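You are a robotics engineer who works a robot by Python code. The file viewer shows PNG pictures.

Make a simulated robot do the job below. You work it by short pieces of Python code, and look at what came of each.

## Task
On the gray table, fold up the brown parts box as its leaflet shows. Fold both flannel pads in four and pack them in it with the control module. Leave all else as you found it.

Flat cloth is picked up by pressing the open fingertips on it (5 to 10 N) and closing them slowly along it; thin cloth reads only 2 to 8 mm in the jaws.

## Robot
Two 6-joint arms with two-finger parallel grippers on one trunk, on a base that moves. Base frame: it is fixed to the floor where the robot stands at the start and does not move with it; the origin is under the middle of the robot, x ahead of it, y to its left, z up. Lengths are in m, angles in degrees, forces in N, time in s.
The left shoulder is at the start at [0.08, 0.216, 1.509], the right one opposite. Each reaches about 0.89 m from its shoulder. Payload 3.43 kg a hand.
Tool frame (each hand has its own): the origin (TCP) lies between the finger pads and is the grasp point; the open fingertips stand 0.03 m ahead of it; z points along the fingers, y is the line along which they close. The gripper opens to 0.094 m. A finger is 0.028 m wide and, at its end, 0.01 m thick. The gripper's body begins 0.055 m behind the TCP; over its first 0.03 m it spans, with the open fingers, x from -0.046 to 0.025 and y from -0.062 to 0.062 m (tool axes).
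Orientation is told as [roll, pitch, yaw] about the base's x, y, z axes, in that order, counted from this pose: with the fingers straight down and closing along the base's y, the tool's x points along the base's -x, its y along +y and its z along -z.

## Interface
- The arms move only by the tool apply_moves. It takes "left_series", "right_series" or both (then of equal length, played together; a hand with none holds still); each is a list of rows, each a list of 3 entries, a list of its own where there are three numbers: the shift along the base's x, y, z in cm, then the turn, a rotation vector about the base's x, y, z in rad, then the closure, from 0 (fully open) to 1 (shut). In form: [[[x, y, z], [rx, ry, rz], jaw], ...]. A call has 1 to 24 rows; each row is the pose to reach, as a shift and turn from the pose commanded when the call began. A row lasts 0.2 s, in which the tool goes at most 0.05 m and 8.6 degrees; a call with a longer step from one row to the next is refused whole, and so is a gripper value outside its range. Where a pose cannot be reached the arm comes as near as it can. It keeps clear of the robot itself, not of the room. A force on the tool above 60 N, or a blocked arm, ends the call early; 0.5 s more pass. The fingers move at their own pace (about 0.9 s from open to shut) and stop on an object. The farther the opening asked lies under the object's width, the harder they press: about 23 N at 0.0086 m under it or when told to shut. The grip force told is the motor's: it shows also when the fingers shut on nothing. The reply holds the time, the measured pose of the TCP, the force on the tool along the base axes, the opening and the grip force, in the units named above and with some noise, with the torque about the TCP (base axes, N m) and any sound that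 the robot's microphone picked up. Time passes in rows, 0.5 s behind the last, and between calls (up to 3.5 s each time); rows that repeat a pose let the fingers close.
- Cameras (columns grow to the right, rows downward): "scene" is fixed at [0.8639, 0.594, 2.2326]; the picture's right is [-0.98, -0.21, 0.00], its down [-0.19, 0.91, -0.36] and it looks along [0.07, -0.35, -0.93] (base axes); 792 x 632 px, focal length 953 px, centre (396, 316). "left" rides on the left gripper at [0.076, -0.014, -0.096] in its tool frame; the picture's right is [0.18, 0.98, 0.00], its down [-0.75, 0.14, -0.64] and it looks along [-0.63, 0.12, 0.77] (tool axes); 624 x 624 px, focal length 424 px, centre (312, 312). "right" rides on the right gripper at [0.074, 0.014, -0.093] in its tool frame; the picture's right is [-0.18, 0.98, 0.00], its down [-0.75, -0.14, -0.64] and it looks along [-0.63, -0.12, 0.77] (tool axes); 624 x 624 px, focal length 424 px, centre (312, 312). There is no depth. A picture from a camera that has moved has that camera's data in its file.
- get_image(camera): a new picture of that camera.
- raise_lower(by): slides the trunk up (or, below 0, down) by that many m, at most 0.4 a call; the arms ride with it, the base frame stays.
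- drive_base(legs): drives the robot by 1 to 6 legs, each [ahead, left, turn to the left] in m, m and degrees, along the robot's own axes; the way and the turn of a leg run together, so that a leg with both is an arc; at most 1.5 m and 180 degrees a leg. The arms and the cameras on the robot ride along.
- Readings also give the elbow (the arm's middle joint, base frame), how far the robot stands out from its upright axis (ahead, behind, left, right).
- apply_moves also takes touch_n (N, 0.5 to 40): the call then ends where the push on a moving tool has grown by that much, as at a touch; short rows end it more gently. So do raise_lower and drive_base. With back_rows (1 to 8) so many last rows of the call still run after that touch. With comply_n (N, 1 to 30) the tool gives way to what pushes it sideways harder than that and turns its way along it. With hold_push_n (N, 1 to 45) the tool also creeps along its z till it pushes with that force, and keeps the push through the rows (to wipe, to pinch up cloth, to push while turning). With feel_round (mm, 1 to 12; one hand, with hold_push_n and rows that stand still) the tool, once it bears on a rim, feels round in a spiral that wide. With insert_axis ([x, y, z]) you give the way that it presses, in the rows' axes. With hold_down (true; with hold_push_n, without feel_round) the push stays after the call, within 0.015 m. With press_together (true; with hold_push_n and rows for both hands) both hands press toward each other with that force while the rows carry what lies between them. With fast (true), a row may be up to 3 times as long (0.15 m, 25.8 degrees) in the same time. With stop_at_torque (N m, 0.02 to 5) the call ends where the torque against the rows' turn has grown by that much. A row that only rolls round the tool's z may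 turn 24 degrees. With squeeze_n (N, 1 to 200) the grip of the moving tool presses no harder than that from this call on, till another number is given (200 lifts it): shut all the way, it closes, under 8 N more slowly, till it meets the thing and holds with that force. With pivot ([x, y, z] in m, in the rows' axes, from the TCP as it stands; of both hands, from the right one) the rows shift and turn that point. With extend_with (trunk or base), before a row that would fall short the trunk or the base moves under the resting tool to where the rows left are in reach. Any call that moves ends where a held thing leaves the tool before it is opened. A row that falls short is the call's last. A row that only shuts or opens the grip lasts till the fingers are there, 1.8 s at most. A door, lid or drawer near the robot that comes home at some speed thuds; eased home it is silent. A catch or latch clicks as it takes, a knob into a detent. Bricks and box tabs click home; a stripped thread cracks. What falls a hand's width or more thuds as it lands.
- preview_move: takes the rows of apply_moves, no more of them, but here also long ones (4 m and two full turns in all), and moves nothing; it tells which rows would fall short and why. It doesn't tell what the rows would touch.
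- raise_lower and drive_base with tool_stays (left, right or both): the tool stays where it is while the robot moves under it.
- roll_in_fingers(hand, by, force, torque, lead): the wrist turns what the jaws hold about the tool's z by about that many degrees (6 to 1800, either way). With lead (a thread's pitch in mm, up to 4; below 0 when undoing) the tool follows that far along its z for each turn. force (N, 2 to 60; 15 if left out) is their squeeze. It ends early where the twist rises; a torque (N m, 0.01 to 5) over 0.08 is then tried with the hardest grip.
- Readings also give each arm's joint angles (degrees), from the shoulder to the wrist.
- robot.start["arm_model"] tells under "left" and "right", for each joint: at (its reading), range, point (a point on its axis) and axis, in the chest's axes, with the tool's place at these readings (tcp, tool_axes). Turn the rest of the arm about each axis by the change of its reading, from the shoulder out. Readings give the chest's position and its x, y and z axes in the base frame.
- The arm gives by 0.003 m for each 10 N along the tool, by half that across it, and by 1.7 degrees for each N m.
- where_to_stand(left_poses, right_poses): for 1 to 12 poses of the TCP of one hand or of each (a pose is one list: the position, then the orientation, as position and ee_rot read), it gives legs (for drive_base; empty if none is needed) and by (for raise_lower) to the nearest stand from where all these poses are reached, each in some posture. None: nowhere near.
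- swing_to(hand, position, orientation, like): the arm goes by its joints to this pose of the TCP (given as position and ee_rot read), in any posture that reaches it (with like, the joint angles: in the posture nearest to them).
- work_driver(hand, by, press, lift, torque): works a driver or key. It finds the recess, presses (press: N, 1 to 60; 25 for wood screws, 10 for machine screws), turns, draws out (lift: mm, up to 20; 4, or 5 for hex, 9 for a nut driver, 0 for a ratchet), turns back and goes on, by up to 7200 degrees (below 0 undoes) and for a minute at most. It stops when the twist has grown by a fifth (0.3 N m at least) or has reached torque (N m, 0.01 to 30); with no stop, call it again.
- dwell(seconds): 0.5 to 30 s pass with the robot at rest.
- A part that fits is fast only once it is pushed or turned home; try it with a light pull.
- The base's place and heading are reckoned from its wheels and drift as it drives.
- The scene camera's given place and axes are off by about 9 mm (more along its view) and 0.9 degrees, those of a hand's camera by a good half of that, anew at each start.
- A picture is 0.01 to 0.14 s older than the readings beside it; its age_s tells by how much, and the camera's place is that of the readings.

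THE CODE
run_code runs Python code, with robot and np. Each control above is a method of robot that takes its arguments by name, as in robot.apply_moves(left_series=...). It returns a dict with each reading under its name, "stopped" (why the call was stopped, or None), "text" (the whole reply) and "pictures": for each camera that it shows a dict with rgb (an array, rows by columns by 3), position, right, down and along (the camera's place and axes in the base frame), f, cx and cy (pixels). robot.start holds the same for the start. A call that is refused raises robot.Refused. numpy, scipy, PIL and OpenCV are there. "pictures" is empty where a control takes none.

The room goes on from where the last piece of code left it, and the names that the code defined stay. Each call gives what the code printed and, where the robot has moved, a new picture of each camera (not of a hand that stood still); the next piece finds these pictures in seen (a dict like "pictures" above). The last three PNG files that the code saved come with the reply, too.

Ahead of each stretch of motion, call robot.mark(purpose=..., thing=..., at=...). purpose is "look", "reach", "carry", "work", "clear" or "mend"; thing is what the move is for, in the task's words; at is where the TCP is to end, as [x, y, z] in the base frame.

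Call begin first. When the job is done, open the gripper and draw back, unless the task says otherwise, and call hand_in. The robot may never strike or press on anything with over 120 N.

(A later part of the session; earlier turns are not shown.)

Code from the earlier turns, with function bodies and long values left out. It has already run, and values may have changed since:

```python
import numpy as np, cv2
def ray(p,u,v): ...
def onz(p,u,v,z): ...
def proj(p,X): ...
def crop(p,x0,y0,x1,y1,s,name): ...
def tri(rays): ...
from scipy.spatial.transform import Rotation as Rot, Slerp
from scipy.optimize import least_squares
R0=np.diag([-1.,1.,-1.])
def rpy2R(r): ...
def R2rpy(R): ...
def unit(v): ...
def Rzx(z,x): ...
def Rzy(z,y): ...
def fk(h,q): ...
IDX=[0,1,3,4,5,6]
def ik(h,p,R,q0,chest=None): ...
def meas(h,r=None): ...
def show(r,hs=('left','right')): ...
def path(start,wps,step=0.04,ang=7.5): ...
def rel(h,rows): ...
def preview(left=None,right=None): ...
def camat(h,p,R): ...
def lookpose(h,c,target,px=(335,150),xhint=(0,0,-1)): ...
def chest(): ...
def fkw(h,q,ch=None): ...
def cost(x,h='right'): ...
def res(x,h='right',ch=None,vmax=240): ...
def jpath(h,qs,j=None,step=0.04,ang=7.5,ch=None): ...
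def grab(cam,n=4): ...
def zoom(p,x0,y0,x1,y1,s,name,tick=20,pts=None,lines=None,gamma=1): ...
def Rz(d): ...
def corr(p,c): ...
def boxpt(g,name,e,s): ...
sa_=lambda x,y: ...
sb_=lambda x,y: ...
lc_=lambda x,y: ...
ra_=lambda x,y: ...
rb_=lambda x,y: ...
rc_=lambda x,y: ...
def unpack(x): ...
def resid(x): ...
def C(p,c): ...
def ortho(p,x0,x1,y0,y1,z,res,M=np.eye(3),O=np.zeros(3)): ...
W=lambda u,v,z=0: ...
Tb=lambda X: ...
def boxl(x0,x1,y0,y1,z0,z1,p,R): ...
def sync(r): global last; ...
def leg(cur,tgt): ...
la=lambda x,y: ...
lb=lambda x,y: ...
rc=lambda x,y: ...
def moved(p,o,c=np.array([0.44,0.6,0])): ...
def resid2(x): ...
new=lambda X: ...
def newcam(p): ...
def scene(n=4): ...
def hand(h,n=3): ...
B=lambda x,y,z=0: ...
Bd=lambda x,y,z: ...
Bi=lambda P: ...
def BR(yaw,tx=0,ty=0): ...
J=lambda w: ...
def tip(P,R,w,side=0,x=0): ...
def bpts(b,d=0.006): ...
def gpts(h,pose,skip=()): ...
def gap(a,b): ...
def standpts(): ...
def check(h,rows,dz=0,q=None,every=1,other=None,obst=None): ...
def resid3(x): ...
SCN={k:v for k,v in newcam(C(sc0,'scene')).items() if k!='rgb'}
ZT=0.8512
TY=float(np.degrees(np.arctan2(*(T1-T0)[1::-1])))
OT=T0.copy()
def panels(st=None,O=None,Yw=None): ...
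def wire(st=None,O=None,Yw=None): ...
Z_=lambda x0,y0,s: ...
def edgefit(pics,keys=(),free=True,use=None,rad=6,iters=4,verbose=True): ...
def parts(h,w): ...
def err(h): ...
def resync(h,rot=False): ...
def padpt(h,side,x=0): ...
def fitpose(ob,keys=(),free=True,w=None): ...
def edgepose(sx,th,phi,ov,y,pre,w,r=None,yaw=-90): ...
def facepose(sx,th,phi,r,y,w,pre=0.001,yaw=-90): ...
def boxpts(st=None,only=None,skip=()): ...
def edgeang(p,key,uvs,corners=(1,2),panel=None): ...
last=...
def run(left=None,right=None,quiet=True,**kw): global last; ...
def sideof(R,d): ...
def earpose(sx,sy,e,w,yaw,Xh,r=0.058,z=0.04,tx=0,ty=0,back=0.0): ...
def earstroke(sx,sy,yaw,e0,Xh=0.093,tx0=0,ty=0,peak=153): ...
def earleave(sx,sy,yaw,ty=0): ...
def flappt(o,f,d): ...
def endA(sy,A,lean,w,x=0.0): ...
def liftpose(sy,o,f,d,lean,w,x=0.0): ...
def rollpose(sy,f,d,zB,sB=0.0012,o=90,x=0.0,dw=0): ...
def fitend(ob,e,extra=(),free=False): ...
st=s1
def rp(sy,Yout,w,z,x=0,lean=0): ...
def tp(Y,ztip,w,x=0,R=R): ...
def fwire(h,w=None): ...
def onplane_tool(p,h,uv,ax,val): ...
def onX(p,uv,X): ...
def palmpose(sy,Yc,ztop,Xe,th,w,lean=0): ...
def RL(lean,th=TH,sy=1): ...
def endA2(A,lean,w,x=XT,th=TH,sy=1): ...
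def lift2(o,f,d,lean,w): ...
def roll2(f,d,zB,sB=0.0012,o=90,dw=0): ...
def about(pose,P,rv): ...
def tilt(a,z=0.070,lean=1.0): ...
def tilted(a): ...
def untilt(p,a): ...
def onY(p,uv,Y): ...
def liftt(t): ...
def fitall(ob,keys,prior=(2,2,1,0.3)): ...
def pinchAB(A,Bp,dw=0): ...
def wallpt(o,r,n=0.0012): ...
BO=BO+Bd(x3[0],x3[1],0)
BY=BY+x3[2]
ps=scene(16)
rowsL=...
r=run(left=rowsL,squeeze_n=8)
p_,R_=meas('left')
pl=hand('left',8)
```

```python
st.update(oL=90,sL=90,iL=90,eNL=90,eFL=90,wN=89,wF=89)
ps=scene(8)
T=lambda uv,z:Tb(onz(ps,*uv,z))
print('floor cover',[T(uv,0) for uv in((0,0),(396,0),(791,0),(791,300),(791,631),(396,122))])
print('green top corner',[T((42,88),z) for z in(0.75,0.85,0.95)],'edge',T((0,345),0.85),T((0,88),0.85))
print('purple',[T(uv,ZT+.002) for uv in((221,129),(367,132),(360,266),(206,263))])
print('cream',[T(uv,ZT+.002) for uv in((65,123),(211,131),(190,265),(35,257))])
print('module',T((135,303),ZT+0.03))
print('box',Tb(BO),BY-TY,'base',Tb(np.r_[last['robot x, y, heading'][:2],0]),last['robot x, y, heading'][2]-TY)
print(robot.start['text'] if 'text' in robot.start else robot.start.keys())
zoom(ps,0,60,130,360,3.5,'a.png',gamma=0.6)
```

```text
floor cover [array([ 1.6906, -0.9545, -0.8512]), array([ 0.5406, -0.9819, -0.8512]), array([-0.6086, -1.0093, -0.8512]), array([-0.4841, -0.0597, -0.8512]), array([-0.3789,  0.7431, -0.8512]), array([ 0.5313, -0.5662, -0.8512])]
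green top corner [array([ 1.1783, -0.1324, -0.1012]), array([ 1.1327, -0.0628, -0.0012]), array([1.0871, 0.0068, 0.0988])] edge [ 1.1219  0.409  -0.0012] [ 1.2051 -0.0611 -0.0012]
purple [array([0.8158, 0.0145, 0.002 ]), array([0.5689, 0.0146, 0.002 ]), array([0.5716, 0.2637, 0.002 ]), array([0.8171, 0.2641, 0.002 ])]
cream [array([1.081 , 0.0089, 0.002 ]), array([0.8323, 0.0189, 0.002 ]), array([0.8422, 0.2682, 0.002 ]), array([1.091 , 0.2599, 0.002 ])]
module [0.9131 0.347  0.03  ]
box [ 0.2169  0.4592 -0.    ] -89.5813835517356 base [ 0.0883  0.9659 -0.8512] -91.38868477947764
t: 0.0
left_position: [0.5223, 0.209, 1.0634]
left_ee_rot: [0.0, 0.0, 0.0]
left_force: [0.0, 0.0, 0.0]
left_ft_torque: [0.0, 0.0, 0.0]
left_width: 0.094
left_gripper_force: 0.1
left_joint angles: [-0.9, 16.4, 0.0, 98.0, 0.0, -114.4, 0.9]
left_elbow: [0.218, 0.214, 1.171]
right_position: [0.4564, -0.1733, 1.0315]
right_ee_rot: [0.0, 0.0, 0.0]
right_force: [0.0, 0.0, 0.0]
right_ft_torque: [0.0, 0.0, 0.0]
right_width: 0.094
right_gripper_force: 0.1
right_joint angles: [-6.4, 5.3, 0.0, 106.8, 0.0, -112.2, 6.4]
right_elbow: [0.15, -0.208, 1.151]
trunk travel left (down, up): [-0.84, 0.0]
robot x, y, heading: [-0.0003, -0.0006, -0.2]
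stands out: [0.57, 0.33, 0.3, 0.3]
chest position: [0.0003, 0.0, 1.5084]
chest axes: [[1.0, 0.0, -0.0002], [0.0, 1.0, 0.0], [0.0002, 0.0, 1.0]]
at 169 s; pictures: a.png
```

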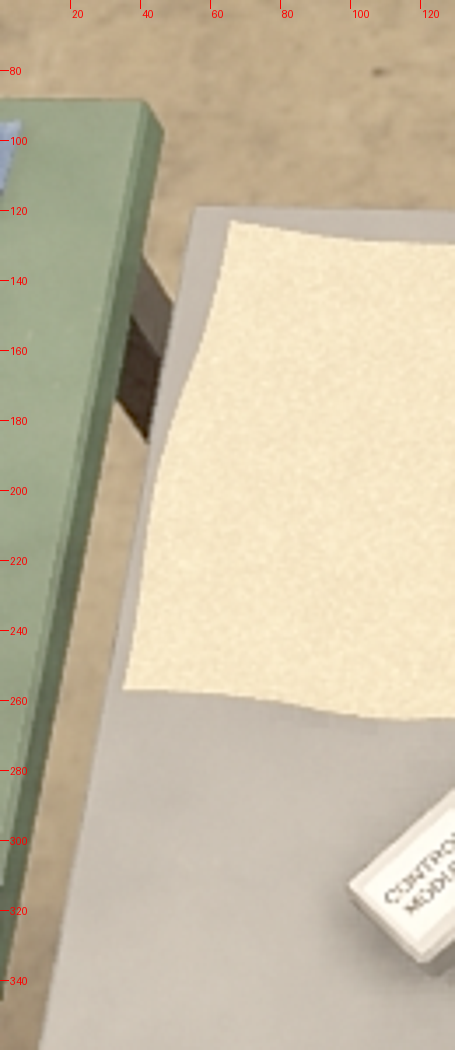

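```python
dB=W(0.64,0.395,0)-W(*Tb(BO)[:2],0)
hold=palmpose(1,0.1182,0.0725,-0.0465,33,0.0,0.7)
sh=lambda P,d:(P[0]+d,P[1],P[2])
up=np.array([0,0,1.0])
relL=[palmpose(1,0.1177,0.062,-0.046,33,0.0,3.5),palmpose(1,0.1180,0.068,-0.046,33,0.0,2),palmpose(1,0.1182,0.071,-0.0465,33,0.0,0.7)]
carry=path(relL[-1],[sh(hold,0.012*up),sh(hold,0.04*dB+0.025*up),sh(hold,0.5*dB+0.03*up),sh(hold,0.95*dB+0.02*up),sh(hold,dB+0.007*up),sh(hold,dB-0.001*up)],step=0.04)
q=check('left',carry,every=3)
pm,Rm=meas('right');print(Bi(pm+Rm@[0.025,0,-0.055]))
Yr=Bi(pm+Rm@[0.025,0,-0.055])[1]
relR=[palmpose(-1,Yr,0.071,-0.046,33,0.004,0.5),palmpose(-1,Yr,0.074,-0.046,33,0.03,0),palmpose(-1,Yr,0.078,-0.046,33,0.036,0),palmpose(-1,Yr,0.105,-0.05,33,0.04,0),palmpose(-1,Yr,0.14,-0.058,33,0.04,0),palmpose(-1,Yr,0.175,-0.07,33,0.045,0)]
cx,cy,ch_=last['robot x, y, heading']
def body(x,y,z,pose=None):
    cx,cy,h=last['robot x, y, heading'] if pose is None else pose
    return np.array([cx,cy,0])+Rz(h)@[x,y,z]
def RB(pitch=0,yaw=0,pose=None):
    h=(last['robot x, y, heading'] if pose is None else pose)[2]
    return Rz(h)@Rot.from_euler('y',-pitch,degrees=True).as_matrix()@Rz(yaw)@R0
print('right tcp in body',Rz(ch_).T@(relR[-1][0]-[cx,cy,0]))
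parkR=(body(0.44,-0.20,1.04),RB(25),J(0.06))
rowsR=relR+path(relR[-1],[parkR])
q=check('right',rowsR,every=2,obst=boxpts(st))
```

```text
0 [0.0044 0.1186 0.052 ] q[  7.  -6. 106.   2. -67.  -5.] e0.000 stand0.22
3 [0.0195 0.2133 0.067 ] q[ 22.   0. 102.  11. -71. -21.] e0.000 stand0.212
6 [0.0381 0.3299 0.07  ] q[ 36.  11.  89.  18. -73. -35.] e0.000 stand0.251
9 [0.0562 0.444  0.064 ] q[ 45.  26.  66.  23. -68. -48.] e0.000 stand0.311
12 [0.0717 0.5412 0.047 ] q[ 51.  53.  12.  33. -47. -68.] e0.005 stand0.363
13 [0.0717 0.5412 0.039 ] q[ 51.  53.  12.  33. -46. -68.] e0.008 stand0.366
[-0.049  -0.12    0.0732]
right tcp in body [0.4882 0.0203 0.9937]
0 [ 0.0049 -0.1203  0.0385] q[-36.   7.  89. -19. -69.  36.] e0.000 stand0.215 box(0.0, 'F-', 'oR')
2 [ 0.0049 -0.12    0.0455] q[-36.   7.  90. -19. -70.  36.] e0.000 stand0.215 box(0.002, 'body', 'sR')
4 [-0.0071 -0.12    0.1075] q[-36.   7. 102. -18. -81.  33.] e0.000 stand0.242 box(0.016, 'f+', 'iR')
6 [-0.0283 -0.1564  0.1502] q[-33.   3. 114. -16. -90.  28.] e0.000 stand0.275 box(0.042, 'f+', 'sR')
8 [-0.0466 -0.2293  0.1656] q[-23.  -1. 124. -11. -95.  19.] e0.000 stand0.312 box(0.091, 'f+', 'sR')
10 [-0.065  -0.3022  0.1811] q[ -10.   -4.  131.   -5. -101.    8.] e0.000 stand0.344 box(0.159, 'f+', 'sR')
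11 [-0.0742 -0.3387  0.1888] q[  -3.   -4.  133.   -1. -104.    3.] e0.000 stand0.361 box(0.194, 'f+', 'oR')
at 169 s; pictures: none, as the robot has not moved
```

```python
dB=W(0.603,0.395,0)-W(*Tb(BO)[:2],0)
carry=path(relL[-1],[sh(hold,0.010*up),sh(hold,0.04*dB+0.022*up),sh(hold,0.5*dB+0.028*up),sh(hold,0.90*dB+0.022*up),sh(hold,0.98*dB+0.012*up),sh(hold,dB+0.004*up),sh(hold,dB-0.001*up)],step=0.04)
q=check('left',carry,every=3)
preview(left=relL+carry)
```

```text
0 [0.0044 0.1186 0.05  ] q[  7.  -6. 105.   2. -67.  -6.] e0.000 stand0.22
3 [0.0194 0.205  0.0644] q[ 21.  -0. 102.  10. -71. -20.] e0.000 stand0.21
6 [0.0379 0.3114 0.068 ] q[ 34.  10.  91.  17. -72. -33.] e0.000 stand0.239
9 [0.058  0.4271 0.0635] q[ 44.  24.  69.  22. -69. -46.] e0.000 stand0.301
12 [0.0714 0.5042 0.044 ] q[ 49.  40.  37.  28. -57. -58.] e0.000 stand0.341
13 [0.0714 0.5042 0.039 ] q[ 49.  41.  35.  28. -56. -59.] e0.000 stand0.343
every row is in reach
at 169 s; pictures: scene
```

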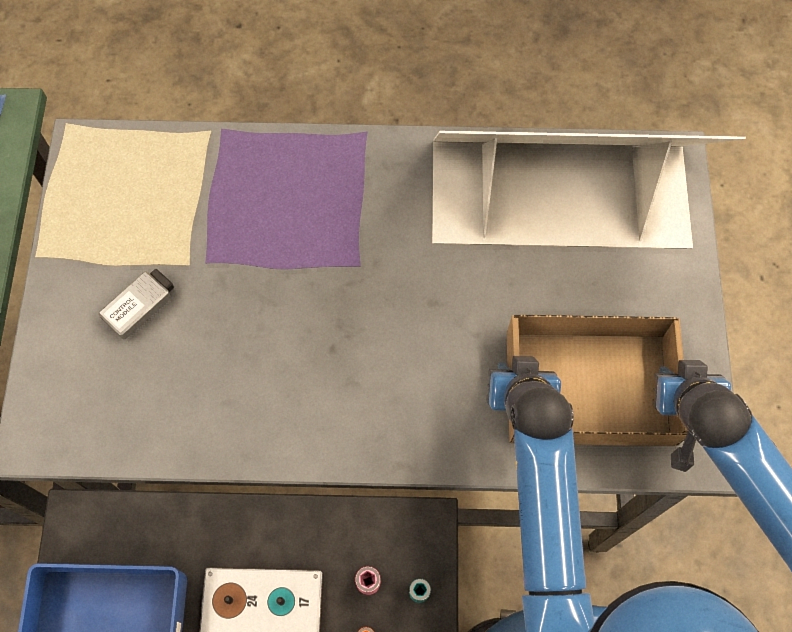

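```python
robot.mark(purpose='clear',thing='brown parts box',at=parkR[0].tolist())
r=run(left=relL,right=rowsR,squeeze_n=15)
err('left');err('right');print(r['left_gripper_force'])
ps=scene(10);pr=hand('right',3)
zoom(ps,490,295,710,465,4.8,'a.png',gamma=0.75,tick=20)
```

```text
left meas-cmd mm [ 0.3 -0.1  1.6] rot [-0.28  0.7   0.07] F [ 1.8 -1.   8.3] T [-0.04  0.92 -0.02] w 0.0137
right meas-cmd mm [-0.4 -0.5 -0.6] rot [ 0.28  0.09 -0.07] F [-0.4 -0.6  0.8] T [-0.04  0.05 -0.17] w 0.0603
12.0
at 172 s; pictures: scene, right, left, a.png
```

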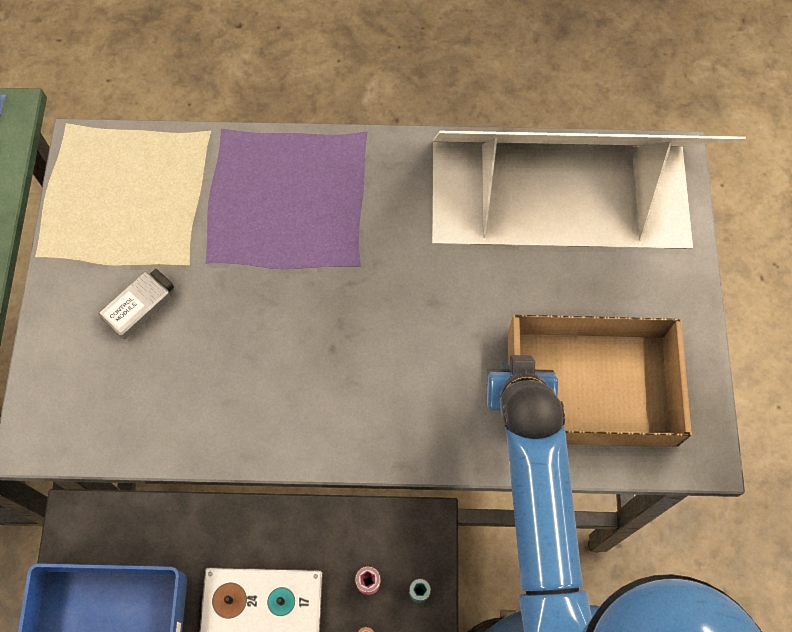

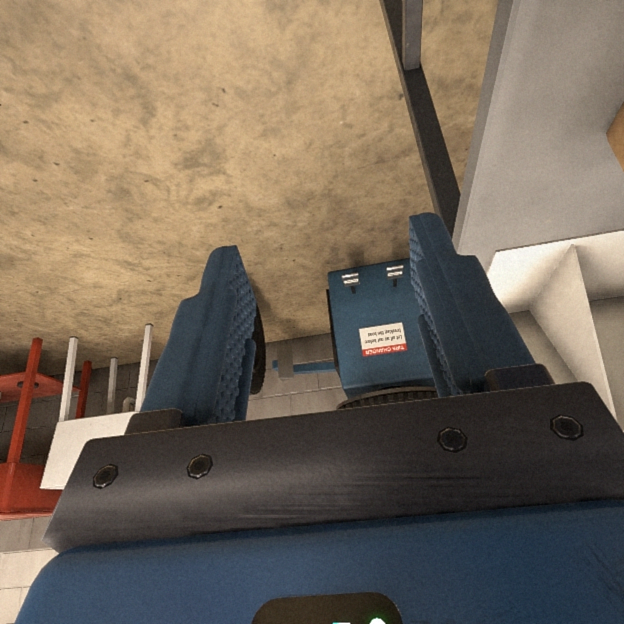

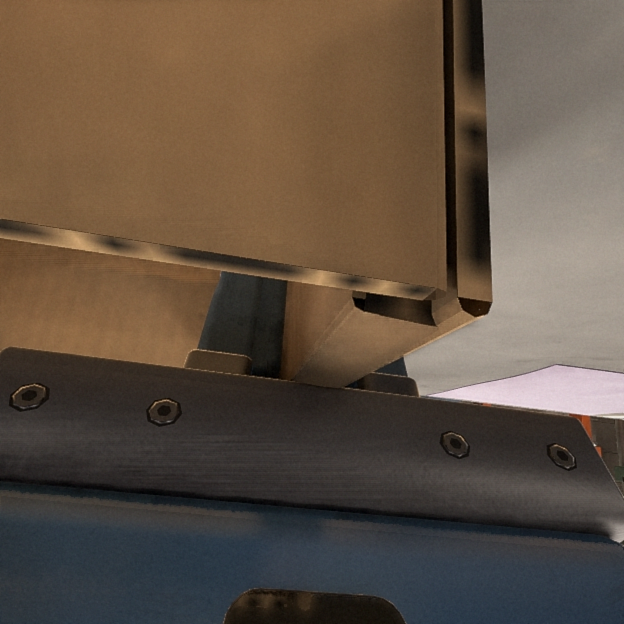

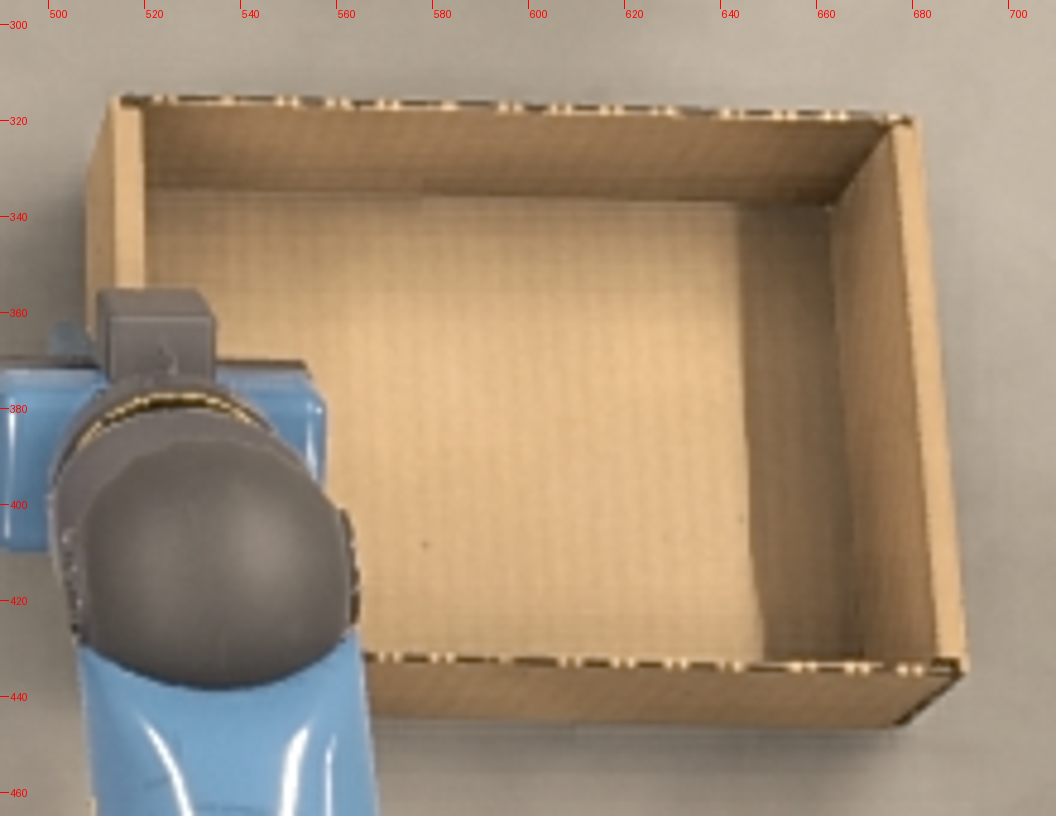

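```python
print('floor things',[Tb(onz(pr,*uv,0)).round(2) for uv in((329,272),(410,258),(252,310),(149,325),(73,338),(37,339),(300,337))])
robot.mark(purpose='carry',thing='brown parts box, to within reach of the pads',at=carry[-1][0].tolist())
r=run(left=carry)
err('left');print(r['left_gripper_force'])
```

```text
floor things [array([-0.29, -1.22, -0.85]), array([ 0.12, -1.22, -0.85]), array([-0.79, -1.5 , -0.85]), array([-1.42, -1.47, -0.85]), array([-1.93, -1.47, -0.85]), array([-2.12, -1.4 , -0.85]), array([-0.62, -2.02, -0.85])]
left meas-cmd mm [1.5 0.9 2.6] rot [-0.11  0.6  -0.03] F [ 2.1 -1.1  8.2] T [-0.15  0.72  0.18] w 0.0136
11.3
at 175 s; pictures: scene, left
```

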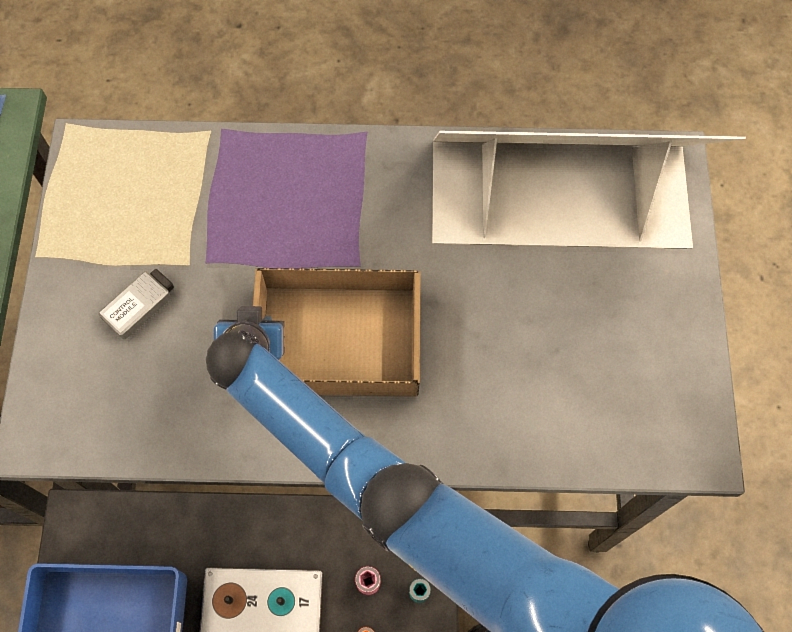

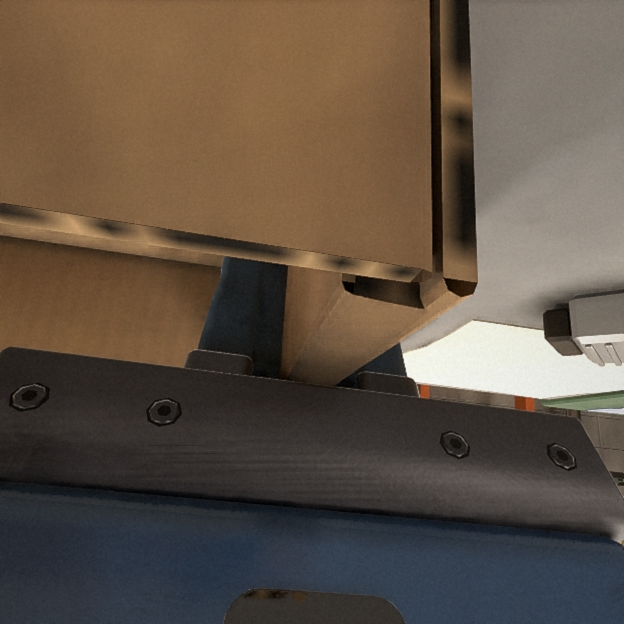

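```python
BO_old=BO.copy();BO=BO+dB
pm,Rm=meas('left');Yl=Bi(pm+Rm@[0.025,0,-0.055])[1];print(Yl)
relL=[palmpose(1,Yl,0.0735,-0.0455,33,0.01,0.3),palmpose(1,Yl,0.075,-0.0455,33,0.032,0),palmpose(1,Yl,0.079,-0.046,33,0.036,0),palmpose(1,Yl,0.105,-0.05,33,0.04,0),palmpose(1,Yl,0.14,-0.058,33,0.04,0),palmpose(1,Yl-0.01,0.175,-0.07,33,0.045,0)]
parkL=(body(0.44,0.20,1.04),RB(25),J(0.06))
rowsL=relL+path(relL[-1],[parkL])
q=check('left',rowsL,every=3,obst=boxpts(st))
robot.mark(purpose='clear',thing='brown parts box',at=parkL[0].tolist())
r=run(left=rowsL)
ps=scene(10)
zoom(ps,235,250,440,410,5,'a.png',gamma=0.75,tick=20)
```

```text
0.11918404600106977
0 [0.0054 0.1194 0.041 ] q[ 49.  40.  37.  28. -57. -59.] e0.000 stand0.342 box(0.001, 'body', 'iL')
3 [0.0009 0.1192 0.0725] q[ 49.  37.  49.  26. -65. -54.] e0.000 stand0.333 box(0.017, 'F-', 'iL')
6 [-0.0282  0.073   0.1463] q[ 48.  27.  80.  23. -84. -44.] e0.000 stand0.305 box(0.04, 'f+', 'iL')
9 [-0.0556 -0.0354  0.1579] q[ 40.  14. 103.  19. -92. -34.] e0.000 stand0.279 box(0.064, 'f-', 'wN')
12 [-0.0829 -0.1439  0.1695] q[ 28.   4. 119.  13. -97. -23.] e0.000 stand0.275 box(0.06, 'f+', 'iR')
15 [-0.1103 -0.2523  0.1811] q[  11.   -3.  130.    5. -101.   -9.] e0.000 stand0.299 box(0.119, 'f+', 'oR')
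17 [-0.1285 -0.3246  0.1888] q[  -3.   -5.  134.   -1. -104.    3.] e0.000 stand0.323 box(0.186, 'f+', 'oR')
at 180 s; pictures: scene, left, a.png
```

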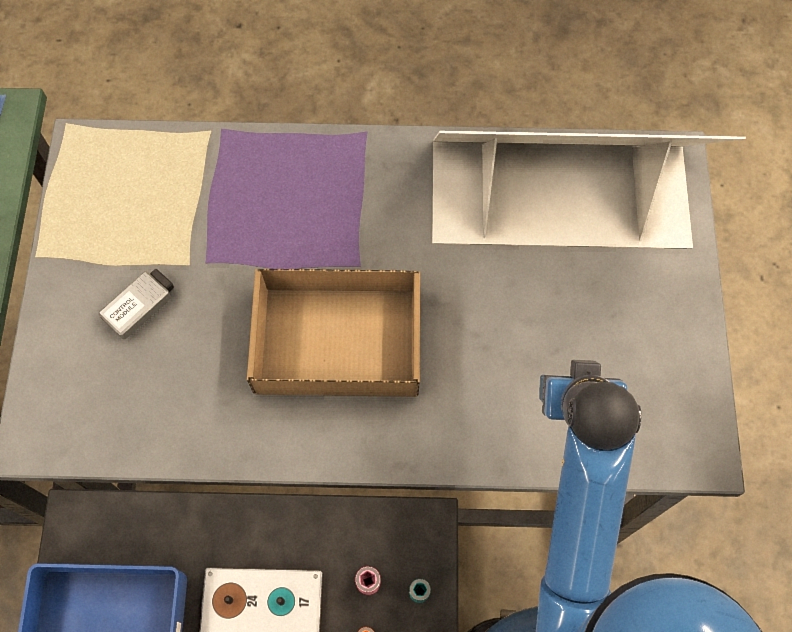

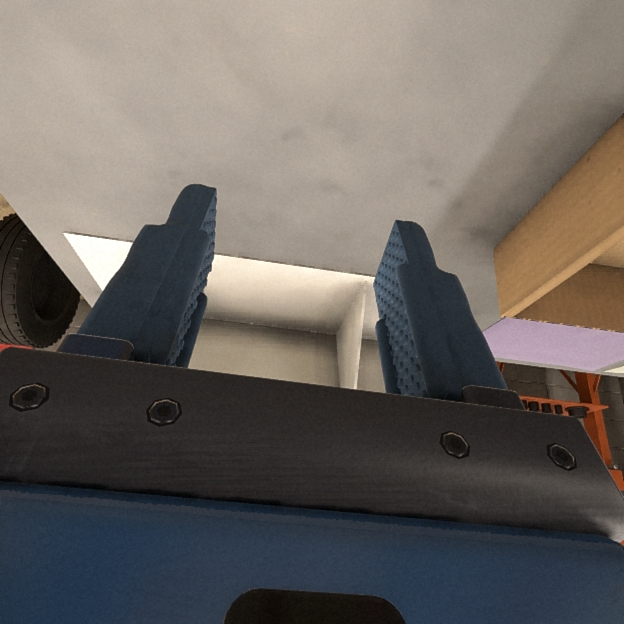

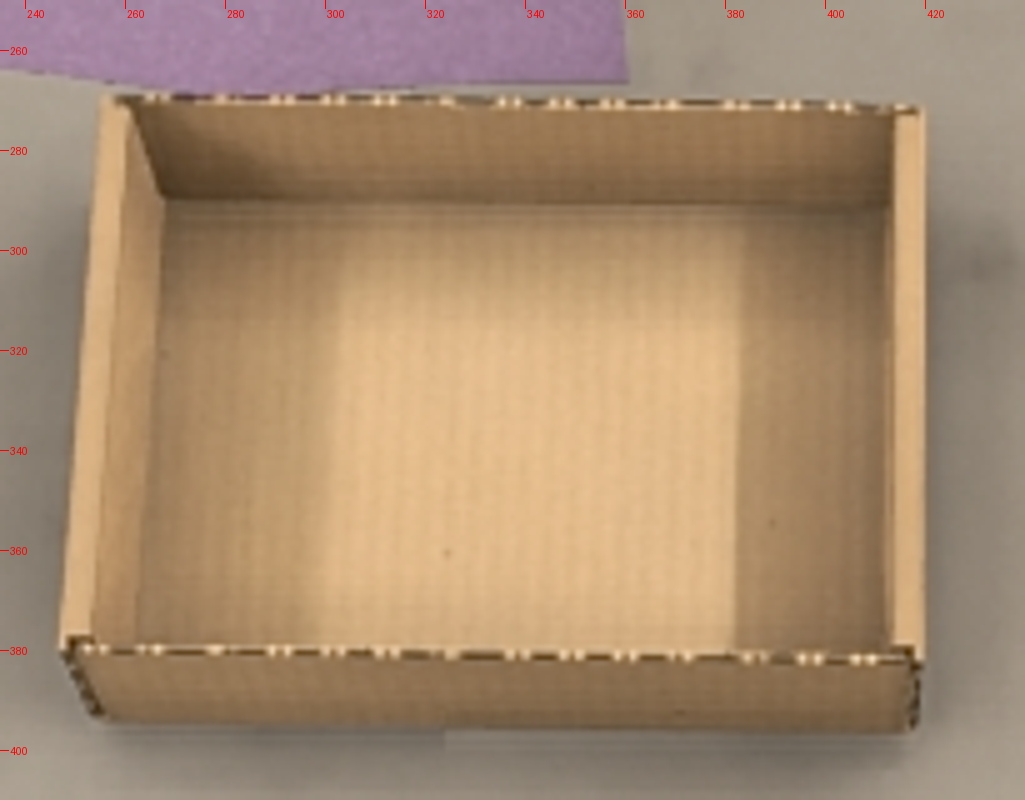

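```python
PS_REF=ps
OT0,TY0,SCN0=OT.copy(),TY,dict(SCN)
BOXT=(Tb(BO),BY-TY)
def basepose():
    x,y,h=last['robot x, y, heading'];return np.r_[Tb(np.array([x,y,0.]))[:2],h-TY]
cur=basepose();print(cur)
wps=[(-0.52,0.94,-90),(-0.52,0.0,-90),(0.0,-0.52,0)]
legs=[];c_=cur
for w_ in wps: legs.append(leg(c_,w_));c_=np.array(w_,float)
print(np.round(legs,3))
robot.mark(purpose='reach',thing='flannel pads (drive round the table)',at=W(0.44,-0.32,0.19).tolist())
r=robot.drive_base(legs=legs);sync(r);print(r['stopped'],r['t'],basepose(),r['stands out']);print([l for l in r['text'].split('\n') if not l.startswith(('left','right','chest'))])
```

```text
[  0.0882   0.9659 -91.3887]
[[ 0.033 -0.608  1.389]
 [ 0.94  -0.     0.   ]
 [ 0.817 -0.    90.   ]]
None 198.1 [ 0.0016 -0.5454  1.1113] [0.47, 0.41, 0.37, 0.34]
['t: 198.1', 'trunk travel left (down, up): [-0.75, 0.09]', 'robot x, y, heading: [0.6845, -0.8961, 13.6]', 'stands out: [0.47, 0.41, 0.37, 0.34]', 'cut short: leg 3']
at 198 s; pictures: scene, right, left
```

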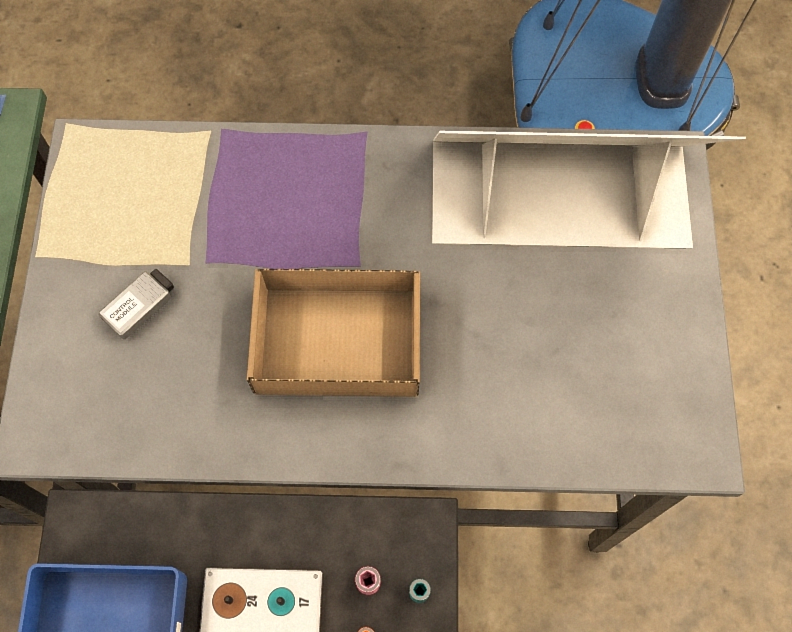

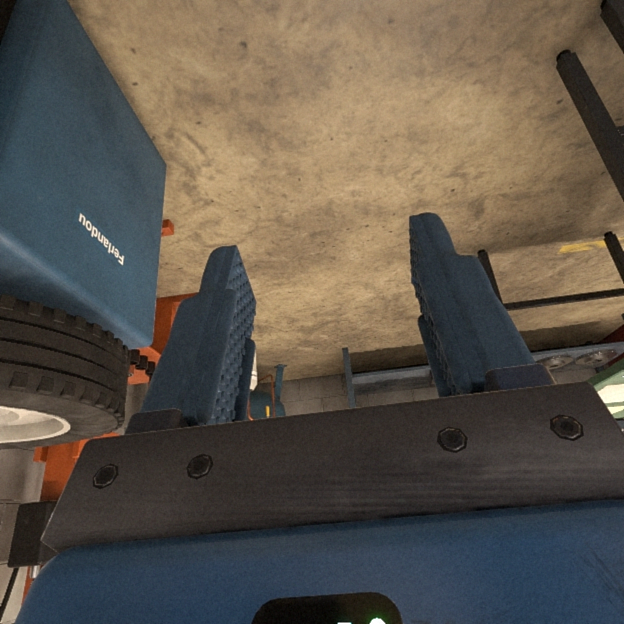

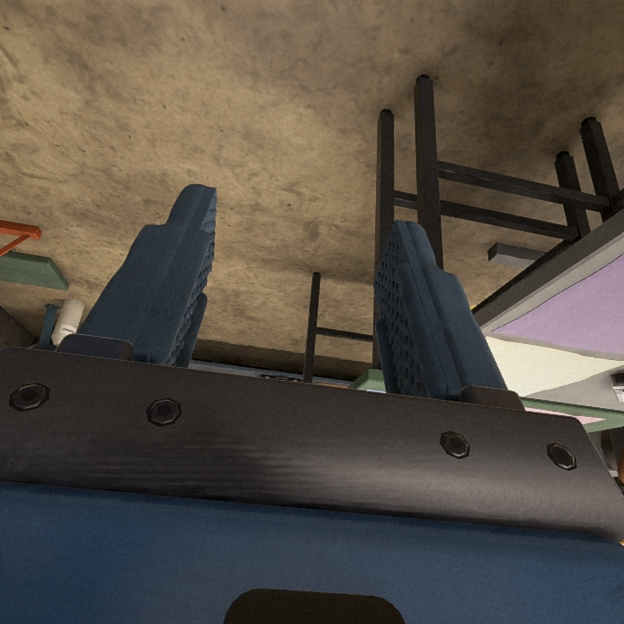

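```python
pl=hand('left',5);pr=hand('right',5)
edge=[W(0,0,0),W(1.087,0,0),W(1.087,0.612,0)]
PUR=[(0.8158,0.0145),(0.5689,0.0146),(0.5716,0.2637),(0.8171,0.2641)];CRE=[(1.081,0.0089),(0.8323,0.0189),(0.8422,0.2682),(1.091,0.2599)]
zoom(pl,440,190,624,430,4.5,'a.png',gamma=0.8,tick=20,pts=[W(u,v,0.002) for u,v in PUR+CRE],lines=[[W(u,0,0) for u in(0.55,0.7,1.087)]])
print('machine',[Tb(onz(pr,*uv,0)).round(2) for uv in((70,0),(166,163),(174,232))])
print('legs',[Tb(onz(pl,*uv,0)).round(3) for uv in((424,78),(590,121),(386,112),(563,155))],[Tb(onz(pr,*uv,0)).round(3) for uv in((565,55),)])
print(r['text'][-400:])
```

```text
machine [array([ 0.82, -1.26, -0.85]), array([ 1.32, -1.28, -0.85]), array([ 1.68, -1.42, -0.85])]
legs [array([ 1.065,  0.009, -0.851]), array([ 1.077,  0.53 , -0.851]), array([ 1.194, -0.055, -0.851]), array([ 1.209,  0.547, -0.851])] [array([ 1.201, -0.047, -0.851])]

right_gripper_force: 0.1
right_joint angles: [-2.9, -5.0, 0.0, 134.0, -1.1, -104.1, 2.6]
right_elbow: [0.818, -1.084, 1.055]
trunk travel left (down, up): [-0.75, 0.09]
robot x, y, heading: [0.6845, -0.8961, 13.6]
stands out: [0.47, 0.41, 0.37, 0.34]
chest position: [0.6868, -0.8944, 1.4188]
chest axes: [[0.9721, 0.2347, -0.0015], [-0.2347, 0.9721, 0.0001], [0.0014, 0.0003, 1.0]]
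cut short: leg 3
at 198 s; pictures: a.png
```

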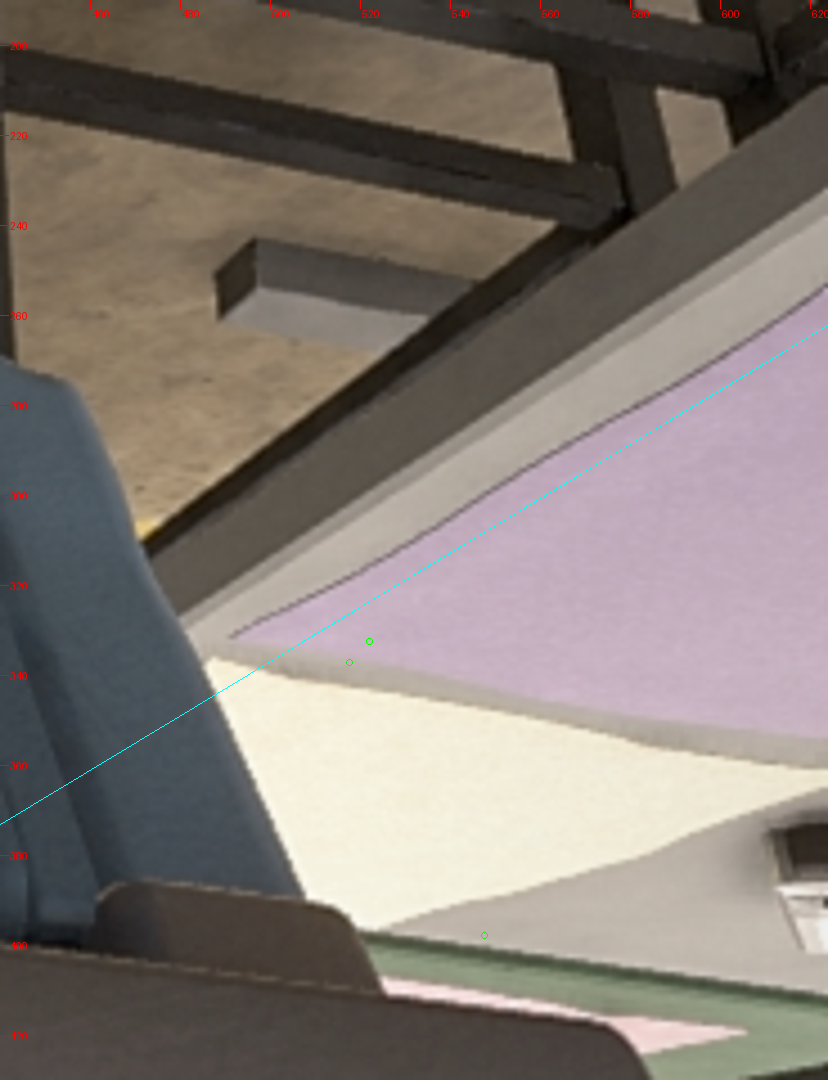

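```python
def regfit(ob,prior=(0.03,0.03,2.0),apply=False):
    "ob: (picture, table point (u,v,z) or pair of them for a line, pixel)"
    global OT,TY,SCN,BO,BY
    piv=W(0.8,0.2,0)
    def Wn(x,P): return piv+Rz(x[2])@(W(*P)-piv)+[x[0],x[1],0]
    def f(x):
        r=[]
        for p,P,uv in ob:
            if np.ndim(P)==2:
                n=np.cross(Wn(x,P[0])-p['position'],Wn(x,P[1])-p['position']);n/=np.hypot(n@p['right'],n@p['down'])
                r.append(n@(p['along']*p['f']+p['right']*(uv[0]-p['cx'])+p['down']*(uv[1]-p['cy'])))
            else: r+=list(proj(p,Wn(x,P))-uv)
        return np.r_[r,x/prior]
    s_=least_squares(f,[0,0,0],x_scale=[.01,.01,1]);x=s_.x
    print('res',s_.fun[:-3].round(1),'shift uv',(Rz(TY).T@[x[0],x[1],0]).round(4),'yaw',x[2].round(2))
    if apply:
        Q=Rz(x[2]);mv=lambda P:piv+Q@(P-piv)+[x[0],x[1],0]
        OT=mv(OT);TY=TY+x[2];BO=mv(BO);BY=BY+x[2]
        SCN=dict(SCN,position=mv(SCN['position']),right=Q@SCN['right'],down=Q@SCN['down'],along=Q@SCN['along'])
    return x
E0=((0,0,0),(1.087,0,0))
x=regfit([(pl,PUR[0]+(0.002,),(491,331.5)),(pl,CRE[1]+(0.002,),(486,336)),(pl,E0,(482,328)),(pl,E0,(623,239)),(pl,((1.087,0,0),(1.087,0.6,0)),(600,408))],apply=True)
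print(basepose())
def reachtest(h,pose,stand,dz=0,q=None):
    x,y=W(stand[0],stand[1],0)[:2];ch=(np.array([x,y,1.4188+dz]),Rz(stand[2]+TY))
    q0=np.array([0,10,0,95,0,-105,0.]) if q is None else q
    q,e,P=ik(h,pose[0],pose[1],q0,ch);return q[IDX].round(),round(float(e),4)
def TR(yaw=0,tv=0,tu=0):
    "tool down; yaw 0: closing along u, camera toward the robot (-v); the wrist then leans toward +v by tv and toward +u by tu"
    return Rz(TY)@Rot.from_rotvec(np.radians([-tv,tu,0])).as_matrix()@Rz(90+yaw)@R0
for dz in(0,-0.08,-0.15):
    print(dz)
    for h,u,v,z,tv in(('left',0.6,0.25,0,0),('right',0.8,0.25,0,0),('left',0.86,0.25,0,0),('right',1.06,0.25,0,0),('left',0.6,0.03,0,-20),('left',0.7,0.14,0.14,-10),('left',0.6,0.40,0.01,-12),('left',0.6,0.40,0.2,-20),('right',0.91,0.35,0,-5),('right',0.68,0.395,0.01,-25),('left',0.91,0.35,0.0,-20)):
        print('  ',h,u,v,z,tv,reachtest(h,tip(W(u,v,z),TR(0,tv),0.05),(0.80,-0.39,90),dz))
```

```text
res [-0.5  0.1  0.5  0.1 -0.   0.   0.5] shift uv [ 0.0188 -0.0392  0.    ] yaw -2.08
[-0.0104 -0.5354  3.1954]
0
   left 0.6 0.25 0 0 (array([  1.,  35.,  51.,  -0., -86.,  -1.]), 0.0)
   right 0.8 0.25 0 0 (array([-23.,  55.,  12.,   0., -66.,  23.]), 0.0072)
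   left 0.86 0.25 0 0 (array([-24.,  55.,  12.,   0., -66.,  24.]), 0.0121)
   right 1.06 0.25 0 0 (array([  2.,  40.,  43.,  -0., -83.,  -2.]), 0.0)
   left 0.6 0.03 0 -20 (array([ -0., -16., 115.,  -0., -79.,   0.]), 0.0)
   left 0.7 0.14 0.14 -10 (array([ -13.,   15.,  108.,   -3., -114.,   12.]), 0.0)
   left 0.6 0.4 0.01 -12 (array([  1.,  56.,  12.,   0., -51.,  -1.]), 0.0378)
   left 0.6 0.4 0.2 -20 (array([  1.,  51.,  54.,   0., -86.,  -1.]), 0.0)
   right 0.91 0.35 0 -5 (array([-12.,  56.,  12.,  -1., -56.,  12.]), 0.0406)
   right 0.68 0.395 0.01 -25 (array([-30.,  56.,  12., -16., -37.,  39.]), 0.0843)
   left 0.91 0.35 0.0 -20 (array([-27.,  55.,  12., -11., -43.,  33.]), 0.048)
-0.08
   left 0.6 0.25 0 0 (array([   1.,   34.,   67.,   -0., -101.,   -1.]), 0.0)
   right 0.8 0.25 0 0 (array([-23.,  47.,  44.,  -0., -91.,  23.]), 0.0)
   left 0.86 0.25 0 0 (array([-24.,  50.,  39.,   0., -88.,  24.]), 0.0)
   right 1.06 0.25 0 0 (array([  2.,  38.,  61.,  -0., -99.,  -2.]), 0.0)
   left 0.6 0.03 0 -20 (array([ -0., -14., 128.,  -0., -94.,   0.]), 0.0)
   left 0.7 0.14 0.14 -10 (array([ -13.,   17.,  117.,   -3., -115.,   12.]), 0.0379)
   left 0.6 0.4 0.01 -12 (array([  1.,  63.,  12.,   0., -61.,  -1.]), 0.0116)
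   left 0.6 0.4 0.2 -20 (array([  1.,  56.,  60.,   0., -96.,  -1.]), 0.0)
   right 0.91 0.35 0 -5 (array([-12.,  63.,  12.,  -1., -67.,  12.]), 0.0149)
   right 0.68 0.395 0.01 -25 (array([-31.,  62.,  12., -15., -45.,  37.]), 0.0547)
   left 0.91 0.35 0.0 -20 (array([-27.,  61.,  12., -11., -53.,  31.]), 0.0188)
-0.15
   left 0.6 0.25 0 0 (array([   1.,   36.,   76.,   -0., -112.,   -1.]), 0.0)
   right 0.8 0.25 0 0 (array([ -23.,   47.,   56.,   -0., -103.,   23.]), 0.0)
   left 0.86 0.25 0 0 (array([ -24.,   49.,   53.,    0., -102.,   24.]), 0.0)
   right 1.06 0.25 0 0 (array([   2.,   39.,   71.,   -0., -110.,   -2.]), 0.0)
   left 0.6 0.03 0 -20 (array([  -0.,   -9.,  137.,   -0., -108.,    0.]), 0.0)
   left 0.7 0.14 0.14 -10 (array([ -14.,   19.,  124.,   -4., -115.,   11.]), 0.0733)
   left 0.6 0.4 0.01 -12 (array([  1.,  62.,  28.,   0., -78.,  -1.]), 0.0)
   left 0.6 0.4 0.2 -20 (array([   1.,   62.,   62.,    0., -103.,   -1.]), 0.0)
   right 0.91 0.35 0 -5 (array([-12.,  64.,  21.,  -1., -81.,  12.]), 0.0)
   right 0.68 0.395 0.01 -25 (array([-31.,  68.,  12., -14., -53.,  36.]), 0.0355)
   left 0.91 0.35 0.0 -20 (array([-27.,  67.,  12., -10., -62.,  30.]), 0.0003)
at 198 s; pictures: none, as the robot has not moved
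```

```python
lg=leg(basepose(),(0.79,-0.36,90));print(lg)
robot.mark(purpose='reach',thing='flannel pads (drive to their side of the table)',at=W(0.59,0.08,0.19).tolist())
r=robot.drive_base(legs=[lg]);sync(r);print(r['stopped'],r['t'],basepose(),r['stands out']);print([l for l in r['text'].split('\n') if not l.startswith(('left','right','chest'))])
```

```text
[0.7468291425400565, -0.5082751677877237, 86.80458513647933]
None 205.1 [ 0.8103 -0.3879 89.3954] [0.47, 0.41, 0.37, 0.36]
['t: 205.1', 'trunk travel left (down, up): [-0.75, 0.09]', 'robot x, y, heading: [1.4539, -0.5746, 99.8]', 'stands out: [0.47, 0.41, 0.37, 0.36]', 'cut short: leg 1']
at 205 s; pictures: scene, right, left
```

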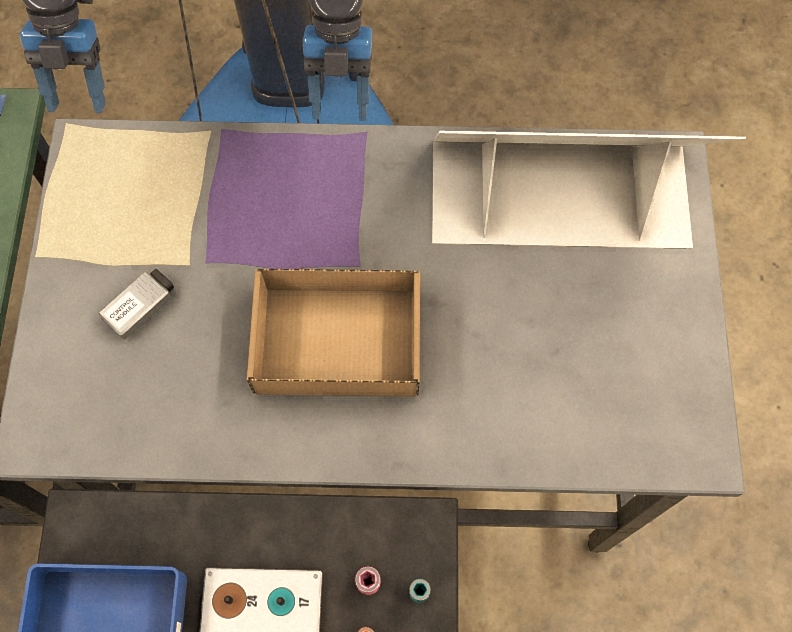

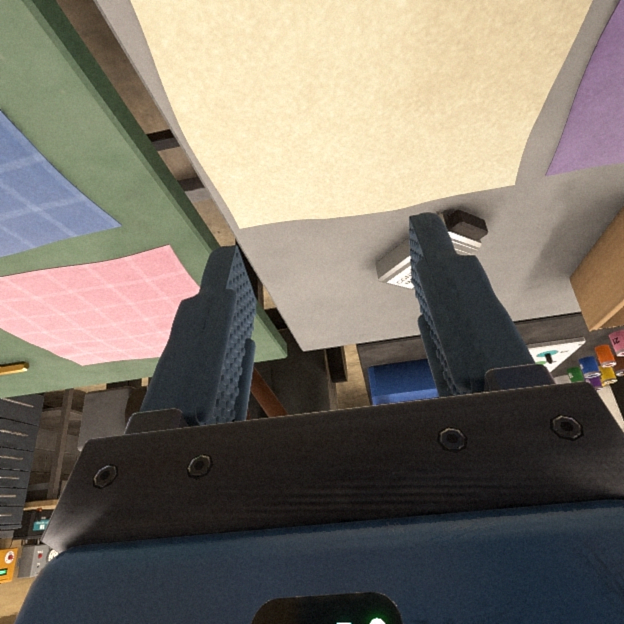

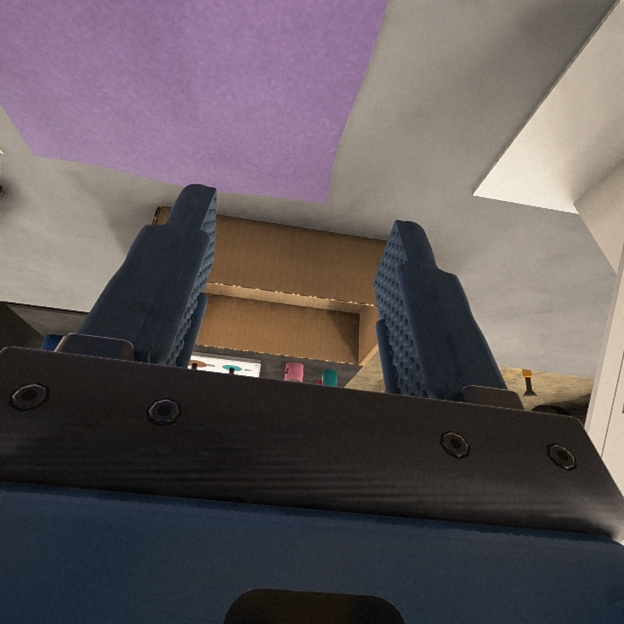

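```python
pl=hand('left',6);pr=hand('right',6)
z2=(0.0015,)
ob=[(pr,CRE[3]+z2,(239,227)),(pr,CRE[2]+z2,(515,185)),(pr,PUR[3]+z2,(548,175)),(pr,(1.087,0.612,0),(302,350)),(pl,PUR[3]+z2,(31,154)),(pl,PUR[2]+z2,(328,203))]
x=regfit(ob,apply=True)
print(basepose())
for p,P,uv in ob: print(P,Tb(onz(p,*uv,ZT+P[2])))
print('stand corner',Tb(onz(pl,473,195,ZT+0.002)))
ps=scene(8)
tips=[]
for h in('left','right'):
    p,R=meas(h);w=last[h+'_width']
    tips+=[p+R@[x_,s*w/2,0.03] for s in(1,-1) for x_ in(-.014,.014)]
zoom(ps,10,40,390,140,2.8,'a.png',pts=tips)
```

```text
res [-2.8 -1.3  0.6 -2.8 -0.5 -1.5  5.4  0.4  0.9  1.5 -3.2  3. ] shift uv [ 0.0337 -0.0195  0.    ] yaw -2.75
[ 0.786  -0.4058 92.1458]
(1.091, 0.2599, 0.0015) [1.1006 0.2099 0.0015]
(0.8422, 0.2682, 0.0015) [0.8539 0.2312 0.0015]
(0.8171, 0.2641, 0.0015) [0.8278 0.2267 0.0015]
(1.087, 0.612, 0) [1.123  0.5533 0.    ]
(0.8171, 0.2641, 0.0015) [0.8288 0.2229 0.0015]
(0.5716, 0.2637, 0.0015) [0.5814 0.2314 0.0015]
stand corner [0.4661 0.1954 0.002 ]
at 205 s; pictures: a.png
```

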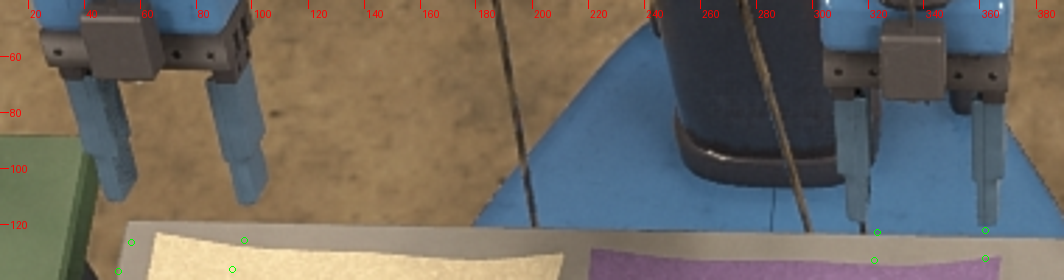

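```python
W=lambda u,v,z=0:OT+Rz(TY)@np.array([u,v,z])
Tb=lambda X:Rz(TY).T@(np.array(X)-OT)
OT,TY,SCN=OT0.copy(),TY0,dict(SCN0);BO=W(*BOXT[0]);BY=BOXT[1]+TY
x=regfit(ob,prior=(0.2,0.2,10),apply=True);MT=Rz(TY)
print(basepose())
for p,P,uv in ob: print(P,Tb(onz(p,*uv,ZT+P[2])))
print('stand corner',Tb(onz(pl,473,195,ZT+0.002)))
ps=scene(8)
zoom(ps,10,40,390,140,2.8,'a.png',pts=tips)
zoom(pl,0,100,624,400,1.7,'b.png',lines=wire(st),tick=40)
```

```text
res [-2.8 -1.4  0.6 -2.8 -0.5 -1.5  5.3  0.4  0.9  1.5 -3.2  3. ] shift uv [ 0.045  -0.0307  0.    ] yaw -2.77
[ 0.8047 -0.3676 90.0776]
(1.091, 0.2599, 0.0015) [1.0892 0.2626 0.0015]
(0.8422, 0.2682, 0.0015) [0.8418 0.2719 0.0015]
(0.8171, 0.2641, 0.0015) [0.816  0.2662 0.0015]
(1.087, 0.612, 0) [1.095  0.6067 0.    ]
(0.8171, 0.2641, 0.0015) [0.8171 0.2624 0.0015]
(0.5716, 0.2637, 0.0015) [0.5696 0.2589 0.0015]
stand corner [0.4562 0.2174 0.002 ]
at 205 s; pictures: a.png, b.png
```

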